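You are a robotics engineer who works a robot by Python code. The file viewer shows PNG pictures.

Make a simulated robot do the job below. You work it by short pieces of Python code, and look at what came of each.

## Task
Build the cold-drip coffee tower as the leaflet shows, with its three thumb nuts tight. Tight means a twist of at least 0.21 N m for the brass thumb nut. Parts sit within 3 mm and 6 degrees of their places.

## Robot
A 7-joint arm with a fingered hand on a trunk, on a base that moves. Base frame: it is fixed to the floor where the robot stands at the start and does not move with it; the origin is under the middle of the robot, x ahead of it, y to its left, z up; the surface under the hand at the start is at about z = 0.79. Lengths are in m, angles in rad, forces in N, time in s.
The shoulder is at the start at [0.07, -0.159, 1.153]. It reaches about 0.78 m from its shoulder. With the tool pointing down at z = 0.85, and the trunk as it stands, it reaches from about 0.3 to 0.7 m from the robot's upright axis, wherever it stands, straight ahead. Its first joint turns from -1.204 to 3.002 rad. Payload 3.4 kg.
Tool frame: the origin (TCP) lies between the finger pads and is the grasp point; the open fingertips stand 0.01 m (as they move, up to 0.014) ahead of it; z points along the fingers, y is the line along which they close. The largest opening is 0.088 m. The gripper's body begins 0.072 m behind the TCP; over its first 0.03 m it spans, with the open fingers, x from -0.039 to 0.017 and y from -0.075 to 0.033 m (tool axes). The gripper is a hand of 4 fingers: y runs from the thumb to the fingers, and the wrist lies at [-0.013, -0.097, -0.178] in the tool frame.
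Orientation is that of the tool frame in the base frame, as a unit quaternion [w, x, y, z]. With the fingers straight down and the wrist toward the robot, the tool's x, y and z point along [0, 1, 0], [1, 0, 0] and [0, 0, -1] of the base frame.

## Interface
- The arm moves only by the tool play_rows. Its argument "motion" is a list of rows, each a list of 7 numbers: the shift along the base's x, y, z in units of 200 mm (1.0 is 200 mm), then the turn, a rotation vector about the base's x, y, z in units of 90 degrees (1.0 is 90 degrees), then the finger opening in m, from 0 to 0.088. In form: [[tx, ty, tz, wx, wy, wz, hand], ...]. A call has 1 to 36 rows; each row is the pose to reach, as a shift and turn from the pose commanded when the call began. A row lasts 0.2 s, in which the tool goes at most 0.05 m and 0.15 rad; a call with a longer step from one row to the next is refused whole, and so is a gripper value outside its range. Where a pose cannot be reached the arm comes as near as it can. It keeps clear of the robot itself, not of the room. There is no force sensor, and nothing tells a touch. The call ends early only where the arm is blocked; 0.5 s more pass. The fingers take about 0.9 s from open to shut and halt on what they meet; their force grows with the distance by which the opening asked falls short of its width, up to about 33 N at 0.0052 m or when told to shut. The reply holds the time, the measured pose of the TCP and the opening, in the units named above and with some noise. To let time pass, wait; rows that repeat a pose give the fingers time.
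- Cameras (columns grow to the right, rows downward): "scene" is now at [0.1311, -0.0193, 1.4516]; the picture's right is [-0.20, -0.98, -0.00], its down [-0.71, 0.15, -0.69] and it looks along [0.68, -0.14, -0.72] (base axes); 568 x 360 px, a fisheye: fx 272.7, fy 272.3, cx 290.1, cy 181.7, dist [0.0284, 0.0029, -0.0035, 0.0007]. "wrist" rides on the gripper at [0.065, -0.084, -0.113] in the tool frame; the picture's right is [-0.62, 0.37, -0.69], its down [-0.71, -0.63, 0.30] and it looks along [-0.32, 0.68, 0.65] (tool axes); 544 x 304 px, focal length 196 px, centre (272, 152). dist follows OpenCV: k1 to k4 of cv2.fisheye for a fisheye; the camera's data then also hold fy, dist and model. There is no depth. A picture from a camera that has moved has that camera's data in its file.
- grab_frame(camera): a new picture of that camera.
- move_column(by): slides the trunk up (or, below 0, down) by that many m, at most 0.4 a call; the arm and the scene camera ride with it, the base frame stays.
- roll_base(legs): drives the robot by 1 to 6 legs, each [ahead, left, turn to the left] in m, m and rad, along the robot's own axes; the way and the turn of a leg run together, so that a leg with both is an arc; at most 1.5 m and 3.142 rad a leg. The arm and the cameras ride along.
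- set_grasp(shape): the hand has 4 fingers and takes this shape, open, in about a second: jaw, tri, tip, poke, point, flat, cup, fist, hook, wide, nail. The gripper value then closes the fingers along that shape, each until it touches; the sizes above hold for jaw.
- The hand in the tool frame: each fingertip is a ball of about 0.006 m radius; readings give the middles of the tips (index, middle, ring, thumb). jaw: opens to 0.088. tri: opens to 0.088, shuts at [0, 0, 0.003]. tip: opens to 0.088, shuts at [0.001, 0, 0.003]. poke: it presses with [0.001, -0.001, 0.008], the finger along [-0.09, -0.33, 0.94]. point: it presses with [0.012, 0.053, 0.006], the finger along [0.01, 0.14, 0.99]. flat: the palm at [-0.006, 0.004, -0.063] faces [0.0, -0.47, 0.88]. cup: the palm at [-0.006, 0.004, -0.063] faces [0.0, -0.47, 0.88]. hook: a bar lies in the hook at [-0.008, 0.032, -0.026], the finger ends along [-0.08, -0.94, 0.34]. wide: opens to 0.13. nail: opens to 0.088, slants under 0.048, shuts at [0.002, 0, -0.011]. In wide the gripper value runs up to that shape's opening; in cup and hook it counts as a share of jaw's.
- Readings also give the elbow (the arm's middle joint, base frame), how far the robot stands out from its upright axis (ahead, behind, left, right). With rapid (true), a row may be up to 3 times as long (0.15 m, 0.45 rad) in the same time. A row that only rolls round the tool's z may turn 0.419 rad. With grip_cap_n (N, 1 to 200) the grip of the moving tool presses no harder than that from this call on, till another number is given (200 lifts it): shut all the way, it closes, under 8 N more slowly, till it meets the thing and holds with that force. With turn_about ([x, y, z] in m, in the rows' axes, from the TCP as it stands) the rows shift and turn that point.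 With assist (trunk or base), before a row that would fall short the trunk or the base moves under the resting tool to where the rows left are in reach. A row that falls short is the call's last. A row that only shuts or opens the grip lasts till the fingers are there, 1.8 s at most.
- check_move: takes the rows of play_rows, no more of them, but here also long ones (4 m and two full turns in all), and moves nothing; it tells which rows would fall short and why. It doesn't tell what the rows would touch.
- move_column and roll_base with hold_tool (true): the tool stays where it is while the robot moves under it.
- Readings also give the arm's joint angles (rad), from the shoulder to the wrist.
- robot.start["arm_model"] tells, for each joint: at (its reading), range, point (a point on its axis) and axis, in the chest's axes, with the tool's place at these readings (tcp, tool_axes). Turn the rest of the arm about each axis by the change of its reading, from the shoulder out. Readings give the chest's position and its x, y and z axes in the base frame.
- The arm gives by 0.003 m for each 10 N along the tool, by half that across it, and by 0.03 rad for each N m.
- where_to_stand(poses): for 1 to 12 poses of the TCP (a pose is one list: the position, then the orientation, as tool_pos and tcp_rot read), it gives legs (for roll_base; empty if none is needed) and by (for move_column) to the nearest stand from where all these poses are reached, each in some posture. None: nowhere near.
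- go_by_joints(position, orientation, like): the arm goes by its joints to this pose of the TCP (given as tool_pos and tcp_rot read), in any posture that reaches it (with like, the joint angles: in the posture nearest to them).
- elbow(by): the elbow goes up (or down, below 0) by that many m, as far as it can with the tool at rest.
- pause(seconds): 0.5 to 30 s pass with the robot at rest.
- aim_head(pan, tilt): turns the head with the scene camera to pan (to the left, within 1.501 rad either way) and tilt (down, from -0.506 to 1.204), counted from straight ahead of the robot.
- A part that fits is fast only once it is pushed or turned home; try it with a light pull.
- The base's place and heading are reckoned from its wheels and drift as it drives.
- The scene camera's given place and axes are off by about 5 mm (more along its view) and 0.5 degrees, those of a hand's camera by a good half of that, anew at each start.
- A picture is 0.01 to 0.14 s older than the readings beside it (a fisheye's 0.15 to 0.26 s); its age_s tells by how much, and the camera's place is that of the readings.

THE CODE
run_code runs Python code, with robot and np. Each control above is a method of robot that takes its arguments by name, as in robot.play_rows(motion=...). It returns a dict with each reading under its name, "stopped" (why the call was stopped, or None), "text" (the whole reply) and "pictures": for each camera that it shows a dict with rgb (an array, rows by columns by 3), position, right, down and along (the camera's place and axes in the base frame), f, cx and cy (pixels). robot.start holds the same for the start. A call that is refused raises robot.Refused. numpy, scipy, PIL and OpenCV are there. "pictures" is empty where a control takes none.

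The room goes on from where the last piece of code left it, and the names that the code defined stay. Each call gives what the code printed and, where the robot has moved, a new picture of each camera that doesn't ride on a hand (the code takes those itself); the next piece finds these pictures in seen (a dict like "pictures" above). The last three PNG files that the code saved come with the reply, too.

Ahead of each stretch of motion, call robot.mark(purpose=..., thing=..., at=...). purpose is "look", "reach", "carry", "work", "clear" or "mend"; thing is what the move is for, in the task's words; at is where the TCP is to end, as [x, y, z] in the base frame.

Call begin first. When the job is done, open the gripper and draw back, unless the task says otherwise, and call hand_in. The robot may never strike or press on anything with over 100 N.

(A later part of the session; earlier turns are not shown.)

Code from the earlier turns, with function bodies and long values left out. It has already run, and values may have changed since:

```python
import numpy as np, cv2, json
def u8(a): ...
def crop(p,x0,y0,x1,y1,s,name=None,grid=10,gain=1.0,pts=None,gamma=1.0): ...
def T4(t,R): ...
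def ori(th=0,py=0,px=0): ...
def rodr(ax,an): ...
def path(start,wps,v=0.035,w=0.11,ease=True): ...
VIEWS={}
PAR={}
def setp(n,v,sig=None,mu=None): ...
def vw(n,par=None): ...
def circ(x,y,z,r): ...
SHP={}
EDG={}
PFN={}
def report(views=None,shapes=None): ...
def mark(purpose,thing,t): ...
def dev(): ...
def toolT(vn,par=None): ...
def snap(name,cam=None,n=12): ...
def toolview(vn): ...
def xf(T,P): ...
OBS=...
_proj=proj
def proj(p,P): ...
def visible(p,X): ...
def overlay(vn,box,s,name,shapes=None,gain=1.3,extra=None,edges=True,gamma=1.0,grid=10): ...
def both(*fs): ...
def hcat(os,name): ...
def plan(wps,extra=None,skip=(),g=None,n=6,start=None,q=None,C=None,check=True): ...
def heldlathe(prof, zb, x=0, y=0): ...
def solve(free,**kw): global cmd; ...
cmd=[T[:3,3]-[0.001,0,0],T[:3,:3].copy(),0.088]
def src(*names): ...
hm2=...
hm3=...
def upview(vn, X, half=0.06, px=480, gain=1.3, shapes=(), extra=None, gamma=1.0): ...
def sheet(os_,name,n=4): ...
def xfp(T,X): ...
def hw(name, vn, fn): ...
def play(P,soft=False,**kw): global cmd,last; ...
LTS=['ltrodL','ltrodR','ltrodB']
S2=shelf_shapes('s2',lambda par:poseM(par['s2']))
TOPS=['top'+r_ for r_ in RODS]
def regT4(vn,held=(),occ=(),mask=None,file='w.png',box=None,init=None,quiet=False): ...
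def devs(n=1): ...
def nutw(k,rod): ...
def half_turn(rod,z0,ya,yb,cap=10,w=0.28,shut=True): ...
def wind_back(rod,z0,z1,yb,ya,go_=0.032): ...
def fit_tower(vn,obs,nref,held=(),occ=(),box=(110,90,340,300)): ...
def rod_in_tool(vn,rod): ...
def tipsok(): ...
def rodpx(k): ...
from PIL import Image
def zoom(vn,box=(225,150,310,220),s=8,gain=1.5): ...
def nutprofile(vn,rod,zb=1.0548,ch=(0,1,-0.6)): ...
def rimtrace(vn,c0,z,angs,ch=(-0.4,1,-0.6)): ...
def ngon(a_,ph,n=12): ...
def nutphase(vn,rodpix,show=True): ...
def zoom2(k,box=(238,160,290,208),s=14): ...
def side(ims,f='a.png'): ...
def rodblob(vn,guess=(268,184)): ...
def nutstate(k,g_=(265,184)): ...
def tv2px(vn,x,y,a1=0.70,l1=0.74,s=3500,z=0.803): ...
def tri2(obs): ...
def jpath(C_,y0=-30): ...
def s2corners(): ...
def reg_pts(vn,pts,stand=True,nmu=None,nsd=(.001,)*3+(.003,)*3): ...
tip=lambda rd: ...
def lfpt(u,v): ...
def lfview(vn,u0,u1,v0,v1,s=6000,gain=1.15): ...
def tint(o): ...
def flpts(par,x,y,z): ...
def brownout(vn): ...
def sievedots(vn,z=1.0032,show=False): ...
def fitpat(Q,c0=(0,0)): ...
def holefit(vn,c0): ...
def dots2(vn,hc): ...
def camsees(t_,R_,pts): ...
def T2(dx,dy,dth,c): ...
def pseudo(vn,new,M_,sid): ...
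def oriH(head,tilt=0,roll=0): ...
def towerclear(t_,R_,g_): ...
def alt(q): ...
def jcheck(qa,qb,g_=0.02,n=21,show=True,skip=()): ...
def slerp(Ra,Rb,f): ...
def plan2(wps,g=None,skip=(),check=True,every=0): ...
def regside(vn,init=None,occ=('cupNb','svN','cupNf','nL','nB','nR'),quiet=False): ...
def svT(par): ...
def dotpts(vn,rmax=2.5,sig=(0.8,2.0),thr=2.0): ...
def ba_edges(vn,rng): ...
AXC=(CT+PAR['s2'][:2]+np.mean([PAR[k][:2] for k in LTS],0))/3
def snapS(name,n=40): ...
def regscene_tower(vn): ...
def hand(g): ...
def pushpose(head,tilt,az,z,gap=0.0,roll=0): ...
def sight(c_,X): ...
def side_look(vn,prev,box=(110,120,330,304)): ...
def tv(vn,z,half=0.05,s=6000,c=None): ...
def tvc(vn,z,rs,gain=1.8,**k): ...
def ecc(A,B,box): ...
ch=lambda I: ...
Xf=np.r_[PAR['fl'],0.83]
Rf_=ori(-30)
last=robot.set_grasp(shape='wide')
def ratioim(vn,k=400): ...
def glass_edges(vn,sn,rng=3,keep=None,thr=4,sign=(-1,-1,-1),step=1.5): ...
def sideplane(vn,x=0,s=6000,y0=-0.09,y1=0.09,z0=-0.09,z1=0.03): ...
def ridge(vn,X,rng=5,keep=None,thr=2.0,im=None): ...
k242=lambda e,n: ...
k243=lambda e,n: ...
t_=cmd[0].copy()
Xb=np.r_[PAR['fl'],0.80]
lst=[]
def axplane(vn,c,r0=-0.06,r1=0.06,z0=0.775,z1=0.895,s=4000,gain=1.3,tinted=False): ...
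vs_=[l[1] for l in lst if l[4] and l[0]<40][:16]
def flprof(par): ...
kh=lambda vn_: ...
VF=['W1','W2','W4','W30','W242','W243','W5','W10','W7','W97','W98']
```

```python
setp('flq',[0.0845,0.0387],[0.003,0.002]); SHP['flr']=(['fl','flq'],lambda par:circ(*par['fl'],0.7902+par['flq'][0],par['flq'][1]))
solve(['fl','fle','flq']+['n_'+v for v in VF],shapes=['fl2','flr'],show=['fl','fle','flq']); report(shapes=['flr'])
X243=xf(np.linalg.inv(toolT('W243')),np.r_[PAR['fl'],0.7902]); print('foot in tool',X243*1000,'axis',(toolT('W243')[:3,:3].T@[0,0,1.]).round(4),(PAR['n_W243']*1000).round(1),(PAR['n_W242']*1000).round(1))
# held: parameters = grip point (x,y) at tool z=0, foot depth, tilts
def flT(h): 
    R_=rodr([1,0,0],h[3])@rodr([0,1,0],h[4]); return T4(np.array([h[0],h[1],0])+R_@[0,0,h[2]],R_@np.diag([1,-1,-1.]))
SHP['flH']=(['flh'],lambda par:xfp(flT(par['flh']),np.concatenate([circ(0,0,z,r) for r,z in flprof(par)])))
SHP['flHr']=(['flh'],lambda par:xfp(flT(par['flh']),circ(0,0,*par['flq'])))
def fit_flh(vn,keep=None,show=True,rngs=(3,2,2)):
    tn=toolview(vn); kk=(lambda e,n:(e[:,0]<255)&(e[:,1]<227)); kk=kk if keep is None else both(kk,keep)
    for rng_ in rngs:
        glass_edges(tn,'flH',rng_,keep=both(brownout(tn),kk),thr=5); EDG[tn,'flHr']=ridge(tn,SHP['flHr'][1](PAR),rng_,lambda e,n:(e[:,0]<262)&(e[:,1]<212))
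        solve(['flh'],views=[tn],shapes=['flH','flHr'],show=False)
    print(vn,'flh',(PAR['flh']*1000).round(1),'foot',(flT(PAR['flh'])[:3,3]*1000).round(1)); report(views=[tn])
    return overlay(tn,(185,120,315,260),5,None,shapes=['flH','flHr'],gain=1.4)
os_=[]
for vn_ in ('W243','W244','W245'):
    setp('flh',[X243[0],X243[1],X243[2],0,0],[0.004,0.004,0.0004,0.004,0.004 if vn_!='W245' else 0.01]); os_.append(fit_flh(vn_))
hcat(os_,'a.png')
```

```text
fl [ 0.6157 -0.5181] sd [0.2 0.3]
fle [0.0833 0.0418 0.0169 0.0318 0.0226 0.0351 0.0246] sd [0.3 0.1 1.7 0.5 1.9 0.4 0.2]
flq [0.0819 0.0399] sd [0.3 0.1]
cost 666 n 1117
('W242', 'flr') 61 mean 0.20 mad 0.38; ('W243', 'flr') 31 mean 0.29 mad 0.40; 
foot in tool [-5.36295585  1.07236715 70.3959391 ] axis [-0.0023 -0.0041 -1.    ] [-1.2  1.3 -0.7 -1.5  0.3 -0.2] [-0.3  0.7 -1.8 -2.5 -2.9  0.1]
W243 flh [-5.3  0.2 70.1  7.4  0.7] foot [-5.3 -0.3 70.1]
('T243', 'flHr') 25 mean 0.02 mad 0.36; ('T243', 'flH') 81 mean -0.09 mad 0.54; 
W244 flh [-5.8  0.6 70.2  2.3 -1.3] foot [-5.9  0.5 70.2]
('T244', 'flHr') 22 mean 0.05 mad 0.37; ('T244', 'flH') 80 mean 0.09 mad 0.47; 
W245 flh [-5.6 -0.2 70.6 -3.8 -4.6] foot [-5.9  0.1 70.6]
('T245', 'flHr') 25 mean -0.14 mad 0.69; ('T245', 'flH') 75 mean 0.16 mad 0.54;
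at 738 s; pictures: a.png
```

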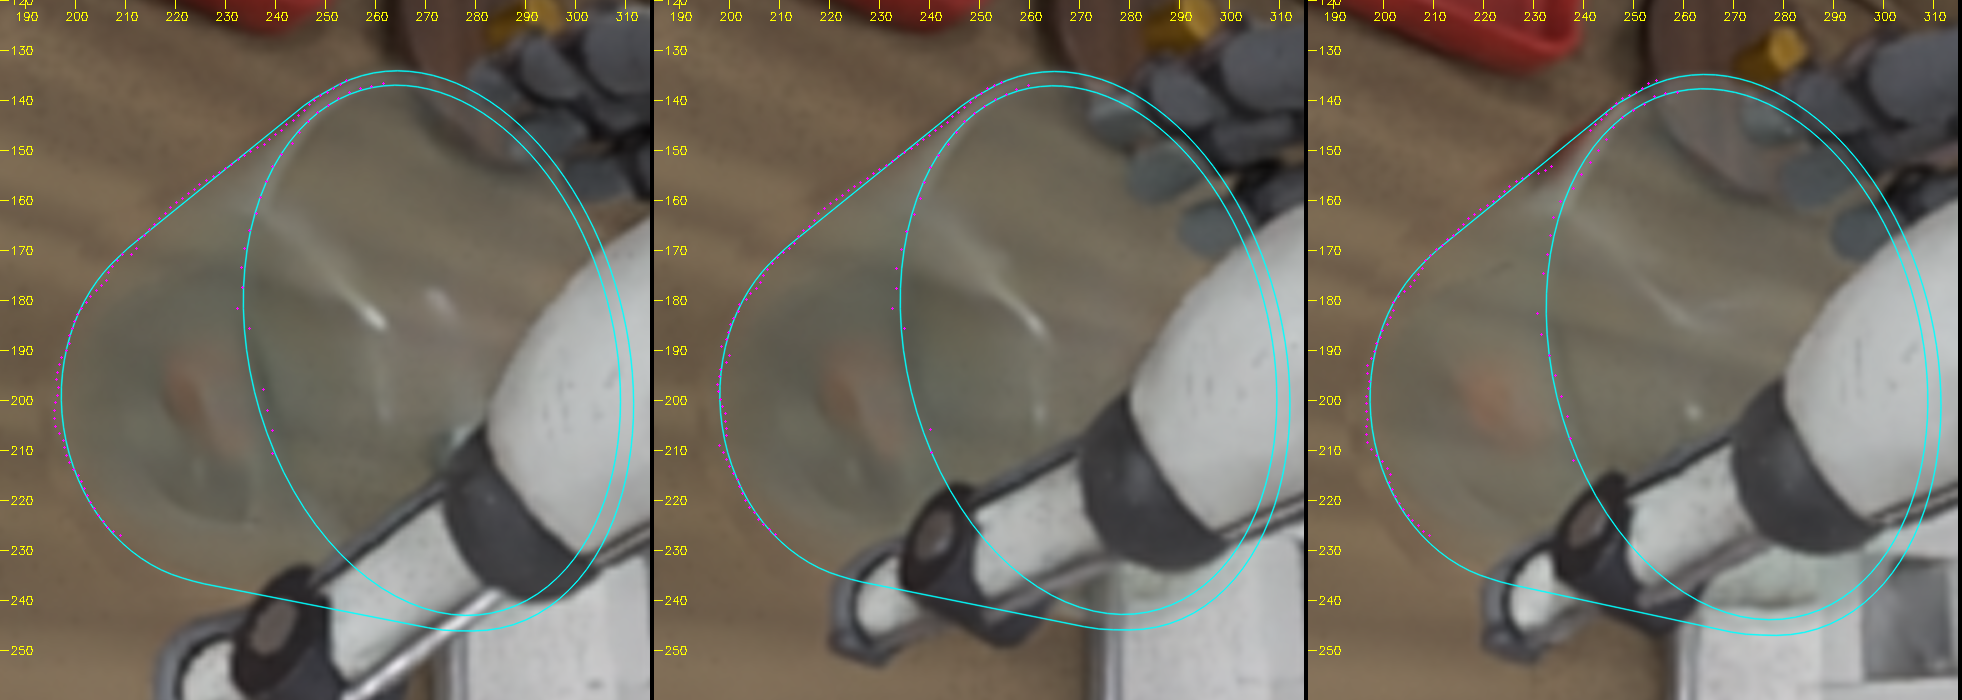

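```python
FOOT=np.array([-0.0056,-0.0002,0.0704]); HC=PAR['s2'][:2].copy(); print(PAR['s2'],HC)
OBS.pop('flask',None)
hl_=heldlathe([(0.026,0),(0.038,0.02),(0.041,0.084)],FOOT[2],FOOT[0],FOOT[1])
for yw_ in (0,20,35):
    Rp_=ori(yw_); tp_=np.r_[HC,1.075]-Rp_@FOOT
    wps=[(np.array([0.620,-0.50,0.96]),ori(-28),0.0),(np.array([0.61,-0.36,1.11]),slerp(Rf_,Rp_,0.45),0.0),(np.array([0.60,-0.21,1.166]),slerp(Rf_,Rp_,0.85),0.0),(tp_+[0,-0.02,0.016],Rp_,0.0),(tp_,Rp_,0.0)]
    plan(wps,hl_,g=0.08); plan(wps+[(tp_-[0,0,0.042],Rp_,0.0)],g=0.08)
```

```text
[ 0.59619632 -0.10058163  1.05314465 -0.00674622 -0.0067493  -0.14751677] [ 0.59619632 -0.10058163]
[('held/shelfB', 21.0), ('held/rodR', 22.4), ('held/nutR', 23.1), ('held/nutB', 23.5), ('held/mold', 26.6), ('held/nutL', 26.6)] | margin [-0.06  0.41  1.88  0.31  0.75  1.33  1.08] | q [ 2.85  0.01  0.68  1.97  2.1   0.65 -1.76] sw 11 | every row is in reach
[('fing/rodB', 26.3), ('fing/nutB', 27.5), ('thumb/shelfB', 42.4), ('fing/mold', 43.2), ('fing/shelfB', 43.4), ('thumb/nutL', 52.0)] | margin [-0.06  0.3   1.88  0.31  0.75  1.33  1.08] | q [ 2.83 -0.1   0.62  2.02  2.02  0.5  -1.61] sw 6 | every row is in reach
[('held/shelfB', 21.0), ('held/rodR', 22.7), ('held/nutR', 23.2), ('held/nutB', 23.2), ('held/mold', 26.6), ('held/nutL', 26.6)] | margin [-0.07  0.55  1.9   0.32  0.74  1.43  0.72] | q [ 2.82  0.15  0.67  2.02  2.11  0.49 -2.14] sw 19 | every row is in reach
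[('fing/rodB', 25.6), ('fing/nutB', 27.4), ('thumb/nutR', 39.8), ('thumb/shelfB', 42.4), ('fing/mold', 43.2), ('fing/shelfB', 43.4)] | margin [-0.07  0.41  1.89  0.32  0.73  1.43  0.72] | q [ 2.81  0.01  0.57  2.07  2.03  0.31 -2.  ] sw 11 | every row is in reach
[('held/shelfB', 21.0), ('held/rodR', 22.8), ('held/nutR', 23.2), ('held/nutB', 23.2), ('held/mold', 26.6), ('held/nutL', 26.6)] | margin [-0.07  0.69  1.86  0.33  0.67  1.42  0.38] | q [ 2.73  0.29  0.7   2.01  2.18  0.46 -2.52] sw 29 | every row is in reach
[('fing/nutB', 29.0), ('fing/rodB', 30.2), ('thumb/nutR', 32.5), ('thumb/rodR', 36.1), ('thumb/shelfB', 42.4), ('fing/mold', 43.2)] | margin [-0.07  0.58  1.85  0.33  0.67  1.42  0.38] | q [ 2.72  0.17  0.6   2.06  2.1   0.28 -2.42] sw 22 | every row is in reach
at 738 s; pictures: scene
```

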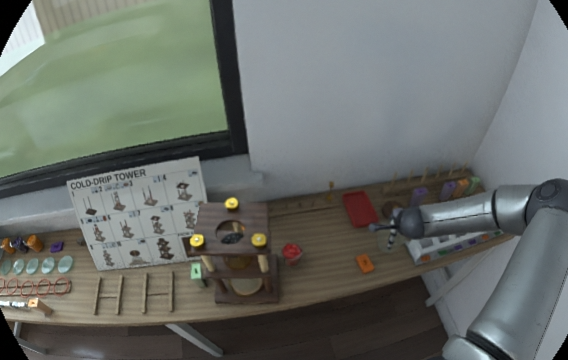

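```python
Rp_=ori(20); tp_=np.r_[HC,1.064]-Rp_@FOOT
wps=[(np.array([0.624,-0.50,0.96]),ori(-28),0.0),(np.array([0.632,-0.37,1.10]),slerp(Rf_,Rp_,0.45),0.0),(np.array([0.615,-0.22,1.166]),slerp(Rf_,Rp_,0.85),0.0),(tp_+[0.002,-0.018,0.028],Rp_,0.0),(tp_+[0,0,0.008],Rp_,0.0),(tp_,Rp_,0.0)]
plan(wps,hl_,g=0.08)
mark('carry','glass flask',tp_-[0,0,0.03])
P_=path(cmd,wps,0.028,0.09); play(P_+[P_[-1]]*2,grip_cap_n=10); dev(); print(last['fingertips'],last['joint angles'])
snap('W246'); snapS('S246')
overlay('W246',(110,70,350,304),6,'a.png',shapes=LTS+TOPS+['sw.box']+S2,edges=False,gain=1.3)
```

```text
[('held/shelfB', 10.0), ('held/nutB', 18.2), ('held/nutL', 20.5), ('held/nutR', 22.1), ('held/rodB', 23.6), ('held/rodR', 26.1)] | margin [0.01 0.52 1.89 0.41 0.73 1.42 0.67] | q [ 2.81  0.12  0.65  2.03  2.09  0.45 -2.11] sw 17 | every row is in reach
t 743.2 pos [ 0.5926 -0.0926  1.1343] err mm [-1.9  2.7 -0.1] mrad [-5. -2.  4.] open 0.0828 stopped None
  actual [ 0.593  -0.0926  1.1341] dev mm [-1.5  2.6 -0.3] mrad [-3.1 -2.   3.7]
[[0.006, 0.049, 0.0016], [-0.0089, 0.0451, 0.0042], [-0.0226, 0.043, -0.0001], [0.0004, -0.0479, 0.0025]] [2.672, 0.271, 0.805, 2.03, 1.826, 0.639, -1.955]
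at 743 s; pictures: scene, a.png
```

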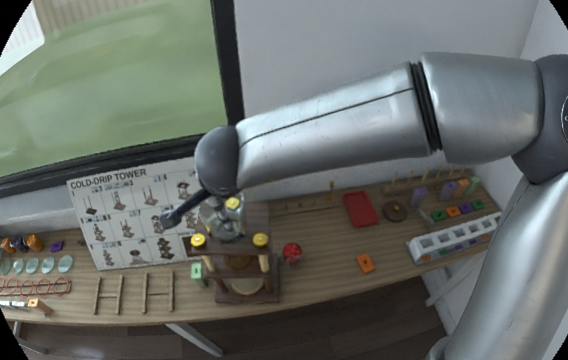

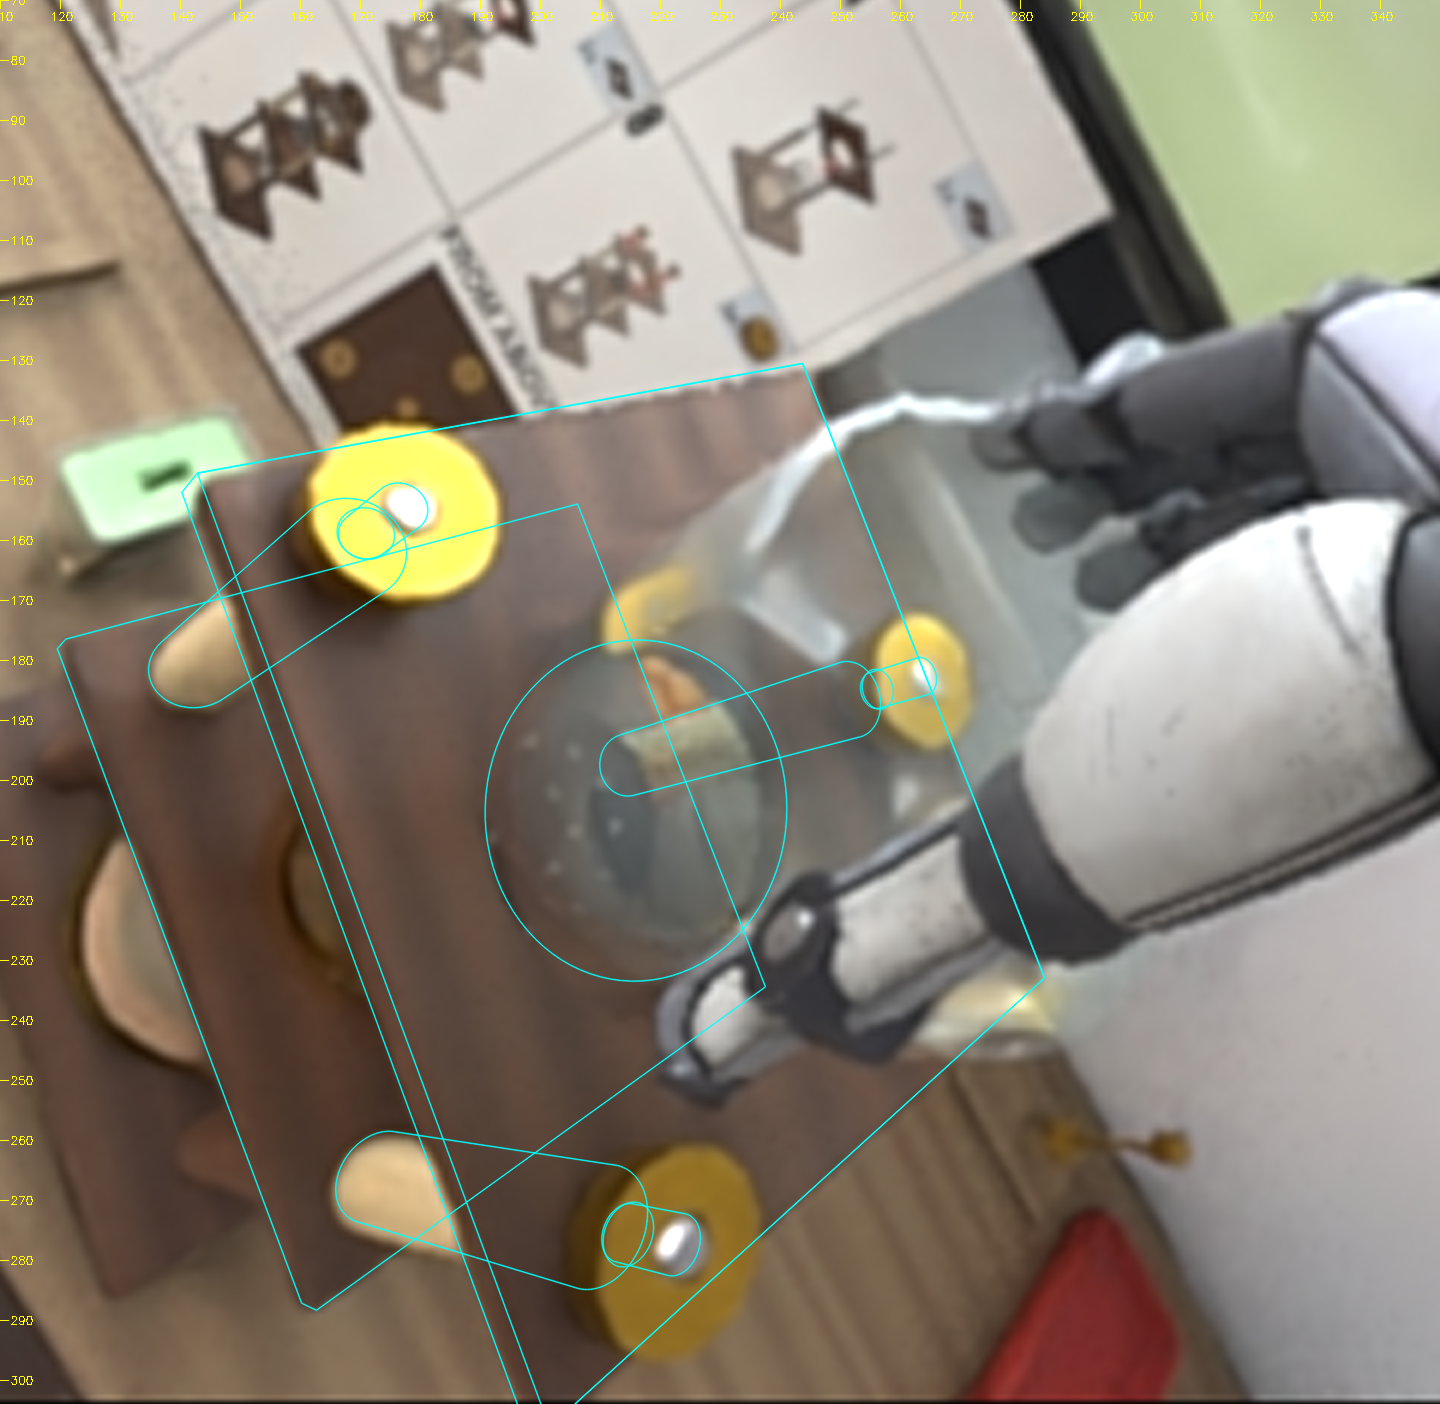

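```python
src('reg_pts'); print(SHP['qL'][0],PAR.get('qL'), [k for k in PAR if k.startswith('q')], [k for k in PFN][:40])
hw('flW','W246',lambda par:SHP['flH'][1](par))
o_=regT4('W246',held=['flW'],occ=['qL','qB','qR'],box=(110,110,320,304),init=[0,0,0,0,0,0]); Image.fromarray(o_).save('a.png')
T_=toolT('W246'); print('foot',xf(T_,FOOT),(xf(T_,FOOT)[:2]-HC)*1000)
```

```text
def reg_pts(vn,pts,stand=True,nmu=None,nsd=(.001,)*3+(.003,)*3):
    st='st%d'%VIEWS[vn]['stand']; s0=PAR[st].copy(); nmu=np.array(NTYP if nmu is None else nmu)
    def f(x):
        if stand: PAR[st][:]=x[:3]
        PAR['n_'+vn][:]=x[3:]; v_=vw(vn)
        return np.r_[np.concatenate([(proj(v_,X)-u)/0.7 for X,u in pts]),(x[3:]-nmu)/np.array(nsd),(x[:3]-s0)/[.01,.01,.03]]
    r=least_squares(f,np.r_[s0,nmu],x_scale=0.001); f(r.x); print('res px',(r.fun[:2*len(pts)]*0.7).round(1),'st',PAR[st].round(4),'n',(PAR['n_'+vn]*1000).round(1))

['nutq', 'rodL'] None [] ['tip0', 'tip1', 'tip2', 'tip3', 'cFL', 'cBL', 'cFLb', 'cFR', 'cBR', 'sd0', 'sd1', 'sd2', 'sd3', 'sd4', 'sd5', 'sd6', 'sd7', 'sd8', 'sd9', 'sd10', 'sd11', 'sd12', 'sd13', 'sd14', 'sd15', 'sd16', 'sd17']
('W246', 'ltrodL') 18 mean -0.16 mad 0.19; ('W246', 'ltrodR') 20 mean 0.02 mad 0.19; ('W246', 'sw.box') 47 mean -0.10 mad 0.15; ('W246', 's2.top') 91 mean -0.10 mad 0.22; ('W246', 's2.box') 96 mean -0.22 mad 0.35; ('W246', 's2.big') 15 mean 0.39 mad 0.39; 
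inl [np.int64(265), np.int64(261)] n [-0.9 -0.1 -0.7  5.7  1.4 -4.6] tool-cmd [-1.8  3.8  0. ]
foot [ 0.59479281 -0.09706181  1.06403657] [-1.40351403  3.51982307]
at 743 s; pictures: w.png, a.png
```

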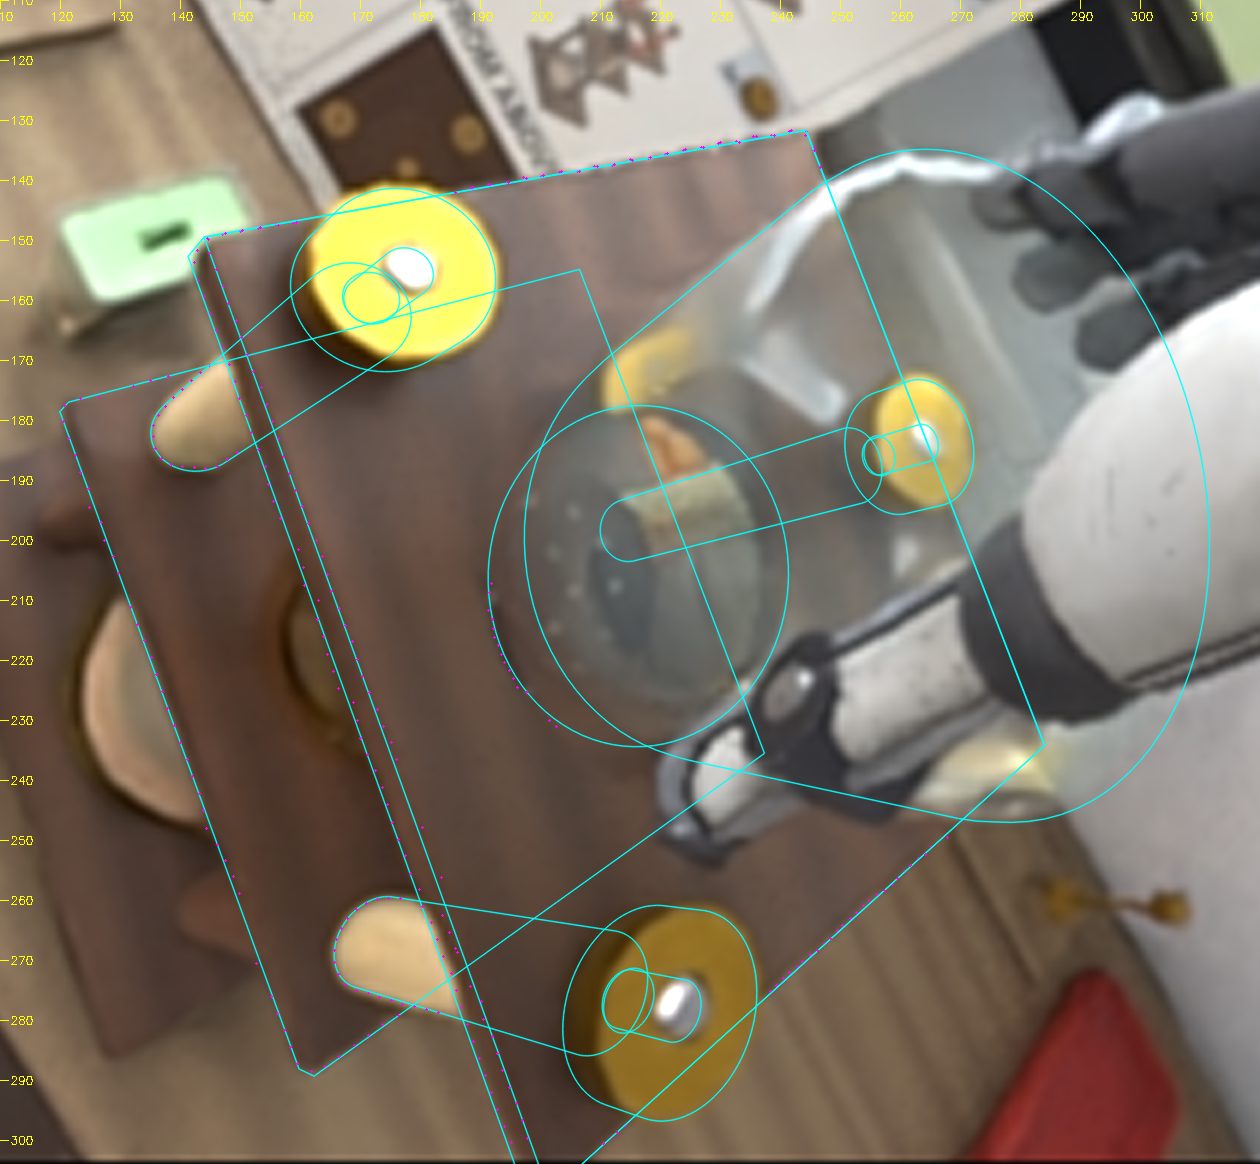

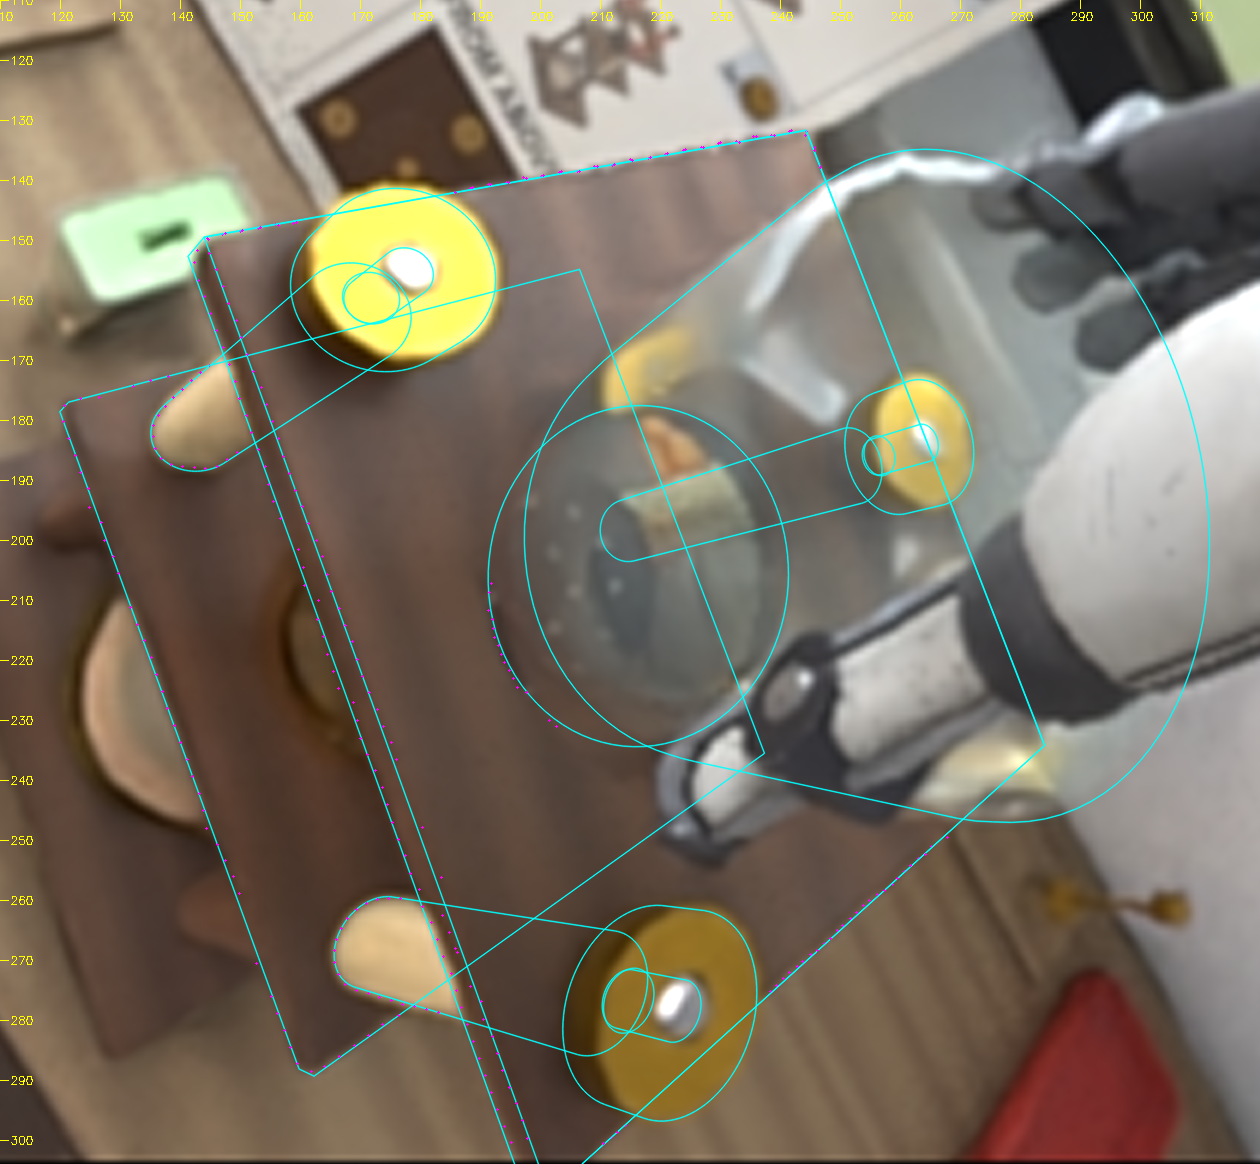

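```python
tn=toolview('W246')
SHP['flHf']=(['flh'],lambda par:xfp(flT(par['flh']),circ(0,0,0.019,0.0262)))
SHP['flHf0']=(['flh'],lambda par:xfp(flT(par['flh']),circ(0,0,0.0,0.0255)))
hcat([overlay(tn,(180,120,320,260),6.5,None,shapes=['flHr','flH','flHf','flHf0'],gain=1.3,edges=False),crop(vw('W246'),180,120,320,260,6.5,gain=1.8)],'a.png')
Image.fromarray(crop(vw('S246'),180,170,290,310,8,gain=1.3)).save('b.png')
```

```text
at 743 s; pictures: a.png, b.png
```

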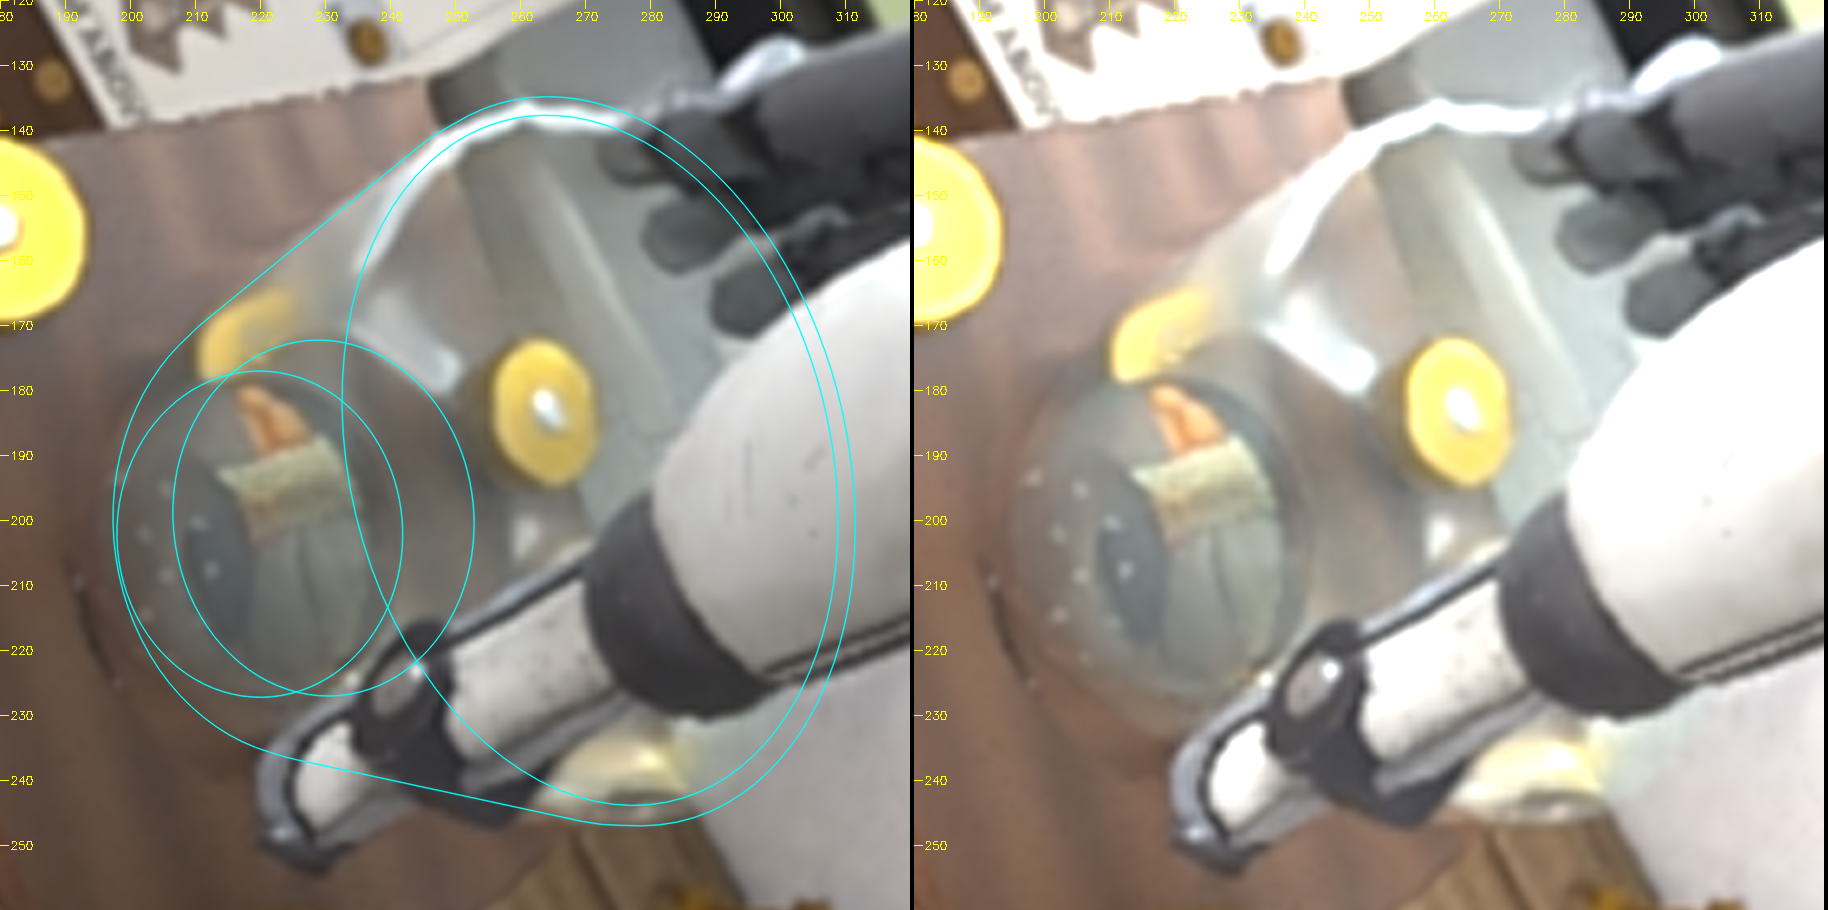

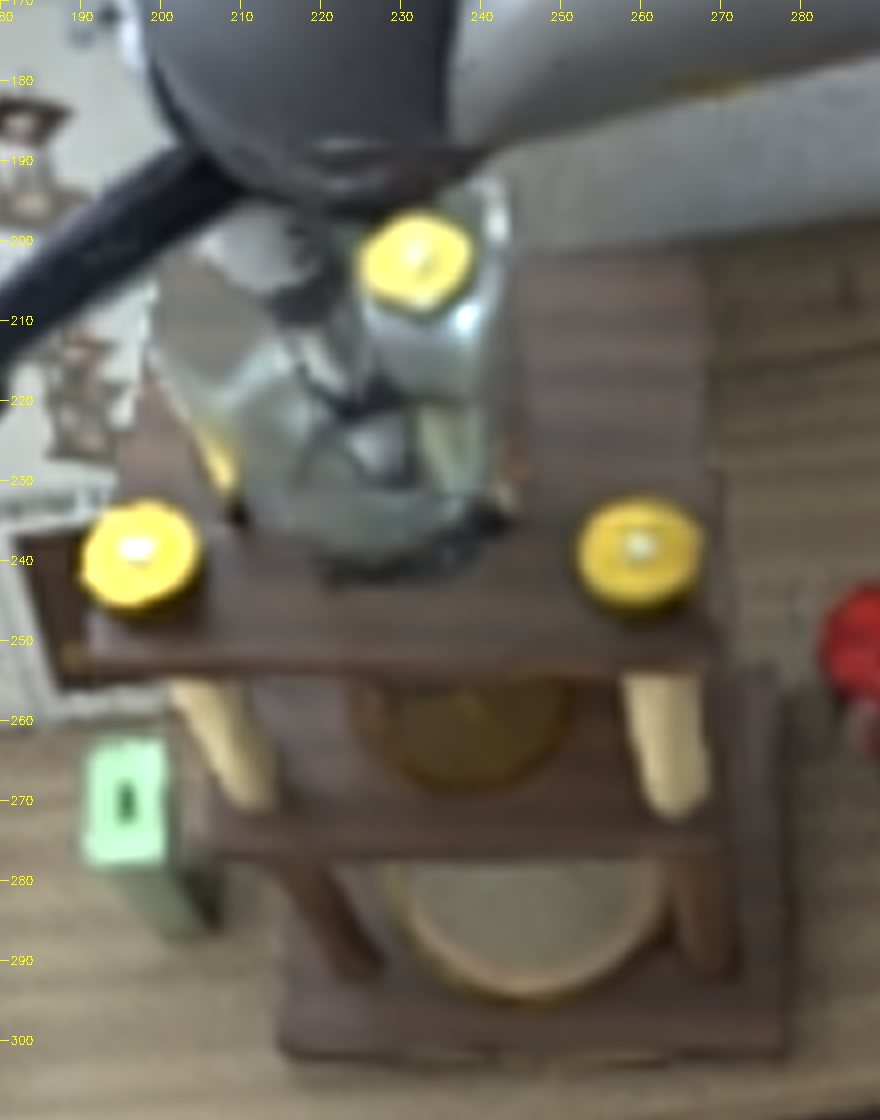

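```python
def enh(vn,box,s,lo=2,hi=98):
    im=VIEWS[vn]['rgb'].astype(np.float32); f=cv2.GaussianBlur(im,(0,0),0.4); r=(f[...,1]+f[...,2])/(2*f[...,0]+4); sub=r[box[1]:box[3],box[0]:box[2]]; a,b=np.percentile(sub,[lo,hi]); g=np.clip((r-a)/(b-a)*255,0,255)
    return crop(dict(rgb=np.dstack([g,g,g])),*box,s)
def enh2(vn,box,s,lo=1,hi=85):
    im=VIEWS[vn]['rgb'].astype(np.float32); sub=im[box[1]:box[3],box[0]:box[2]].reshape(-1,3); a,b=np.percentile(sub,[lo,hi],axis=0); return crop(dict(rgb=np.clip((im-a)/(b-a)*255,0,255)),*box,s)
bx=(185,160,260,240)
def ov(o,shapes,vn,box,s):
    v_=vw(vn)
    for sn in shapes:
        for q in (_proj(v_,SHP[sn][1](PAR))-box[:2])*s: cv2.circle(o,(int(round(q[0])),int(round(q[1]))),1,(255,0,0),-1)
    return o
sheet([ov(f_(v_,bx,8),['flHf','flHf0'],'T246',bx,8) for f_ in (enh,enh2) for v_ in ('W244','W245','W246')],'a.png',3)
```

```text
at 743 s; pictures: a.png
```

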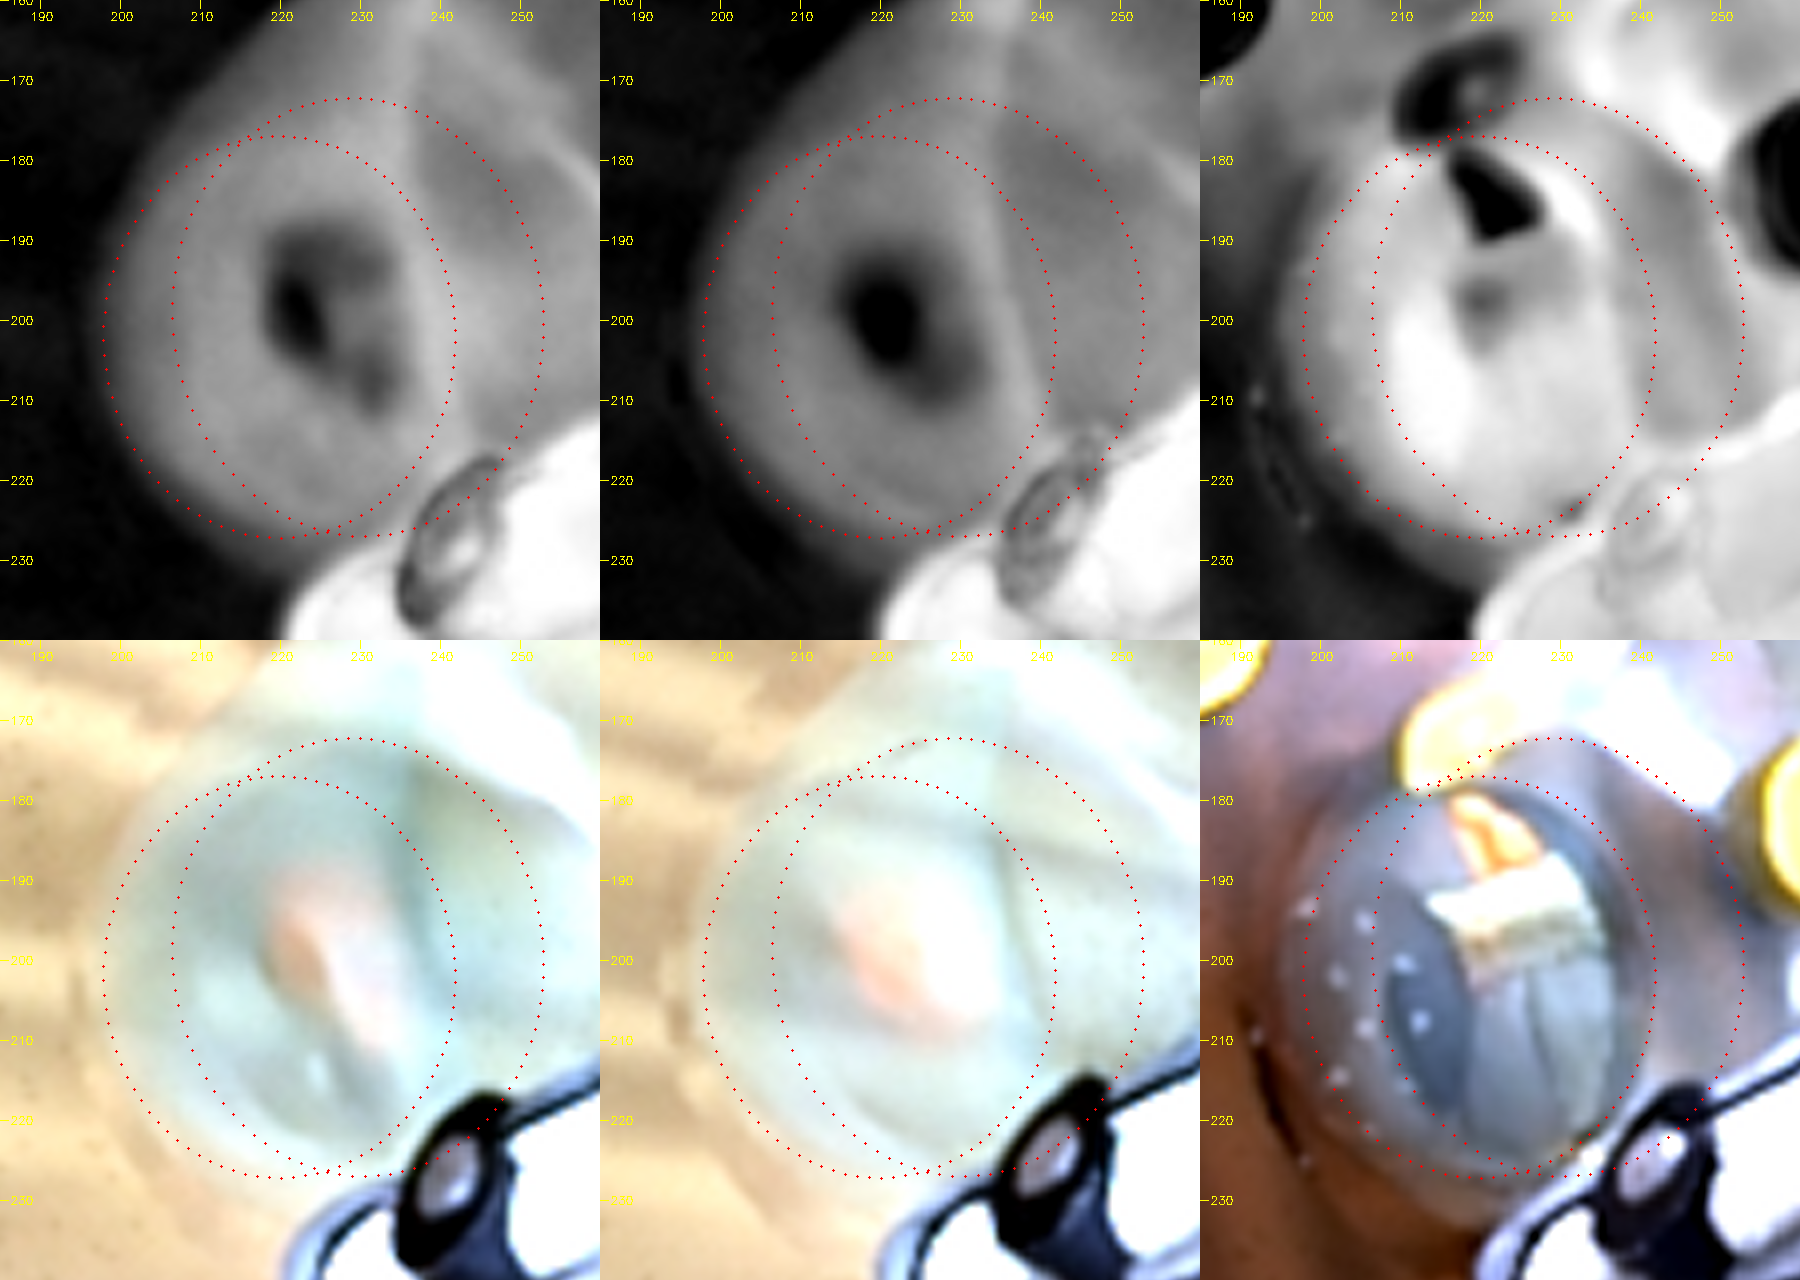

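```python
FOOT=np.array([-0.0053,-0.0009,0.0710]); PAR['flh'][:]=[-0.0052,-0.0008,0.071,0,0]
TGT=(HC+np.array(AXC)[:2])/2; T_=toolT('W246'); f_=xf(T_,FOOT); d_=TGT-f_[:2]; print(d_*1000,f_)
t1=cmd[0]+np.r_[d_,-0.005]; t2=cmd[0]+np.r_[d_,1.044-f_[2]]
P_=[(cmd[0]+np.r_[d_*0.7,-0.002],Rp_,0.0),(t1,Rp_,0.0)]+path([t1,Rp_,0.0],[(t2,Rp_,0.0)],0.005,0.1)
play(P_+[P_[-1]],grip_cap_n=10); dev(); print(last['fingertips'])
snap('W247'); hw('flW','W247',lambda par:SHP['flH'][1](par))
o_=regT4('W247',held=['flW'],occ=['qL','qB','qR'],box=(110,110,330,304),init=PAR['n_W246'].copy(),file='a.png')
T_=toolT('W247'); print('foot',xf(T_,FOOT),(xf(T_,FOOT)[:2]-TGT)*1000)
sheet([ov(f_(v_,bx,8),['flHf','flHf0'],'T246',bx,8) for f_ in (enh,enh2) for v_ in ('W246','W247')],'b.png',2)
Image.fromarray(o_).save('a.png')
```

```text
[ 2.42524055 -3.8139977 ] [ 0.59403534 -0.09702944  1.06343226]
t 744.7 pos [ 0.5934 -0.0936  1.1226] err mm [-3.5  5.5  7.6] mrad [  4. -15.   7.] open 0.0852 stopped None
  actual [ 0.594  -0.0938  1.1226] dev mm [-2.9  5.3  7.6] mrad [  3.7 -15.2   6.2]
[[0.006, 0.049, 0.0026], [-0.0097, 0.0461, 0.0031], [-0.0226, 0.043, -0.0001], [0.0019, -0.0486, 0.0025]]
('W247', 'ltrodL') 22 mean -0.10 mad 0.15; ('W247', 'ltrodR') 24 mean 0.15 mad 0.15; ('W247', 'sw.box') 46 mean -0.04 mad 0.22; ('W247', 's2.top') 88 mean 0.03 mad 0.15; ('W247', 's2.box') 91 mean -0.10 mad 0.15; 
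inl [np.int64(263), np.int64(263)] n [-2.   1.1 -1.   6.5  4.1 -4.2] tool-cmd [-4.3  5.8  7.2]
foot [ 0.59513052 -0.09835735  1.05122917] [-1.33006042  2.48608558]
at 745 s; pictures: scene, b.png, a.png
```

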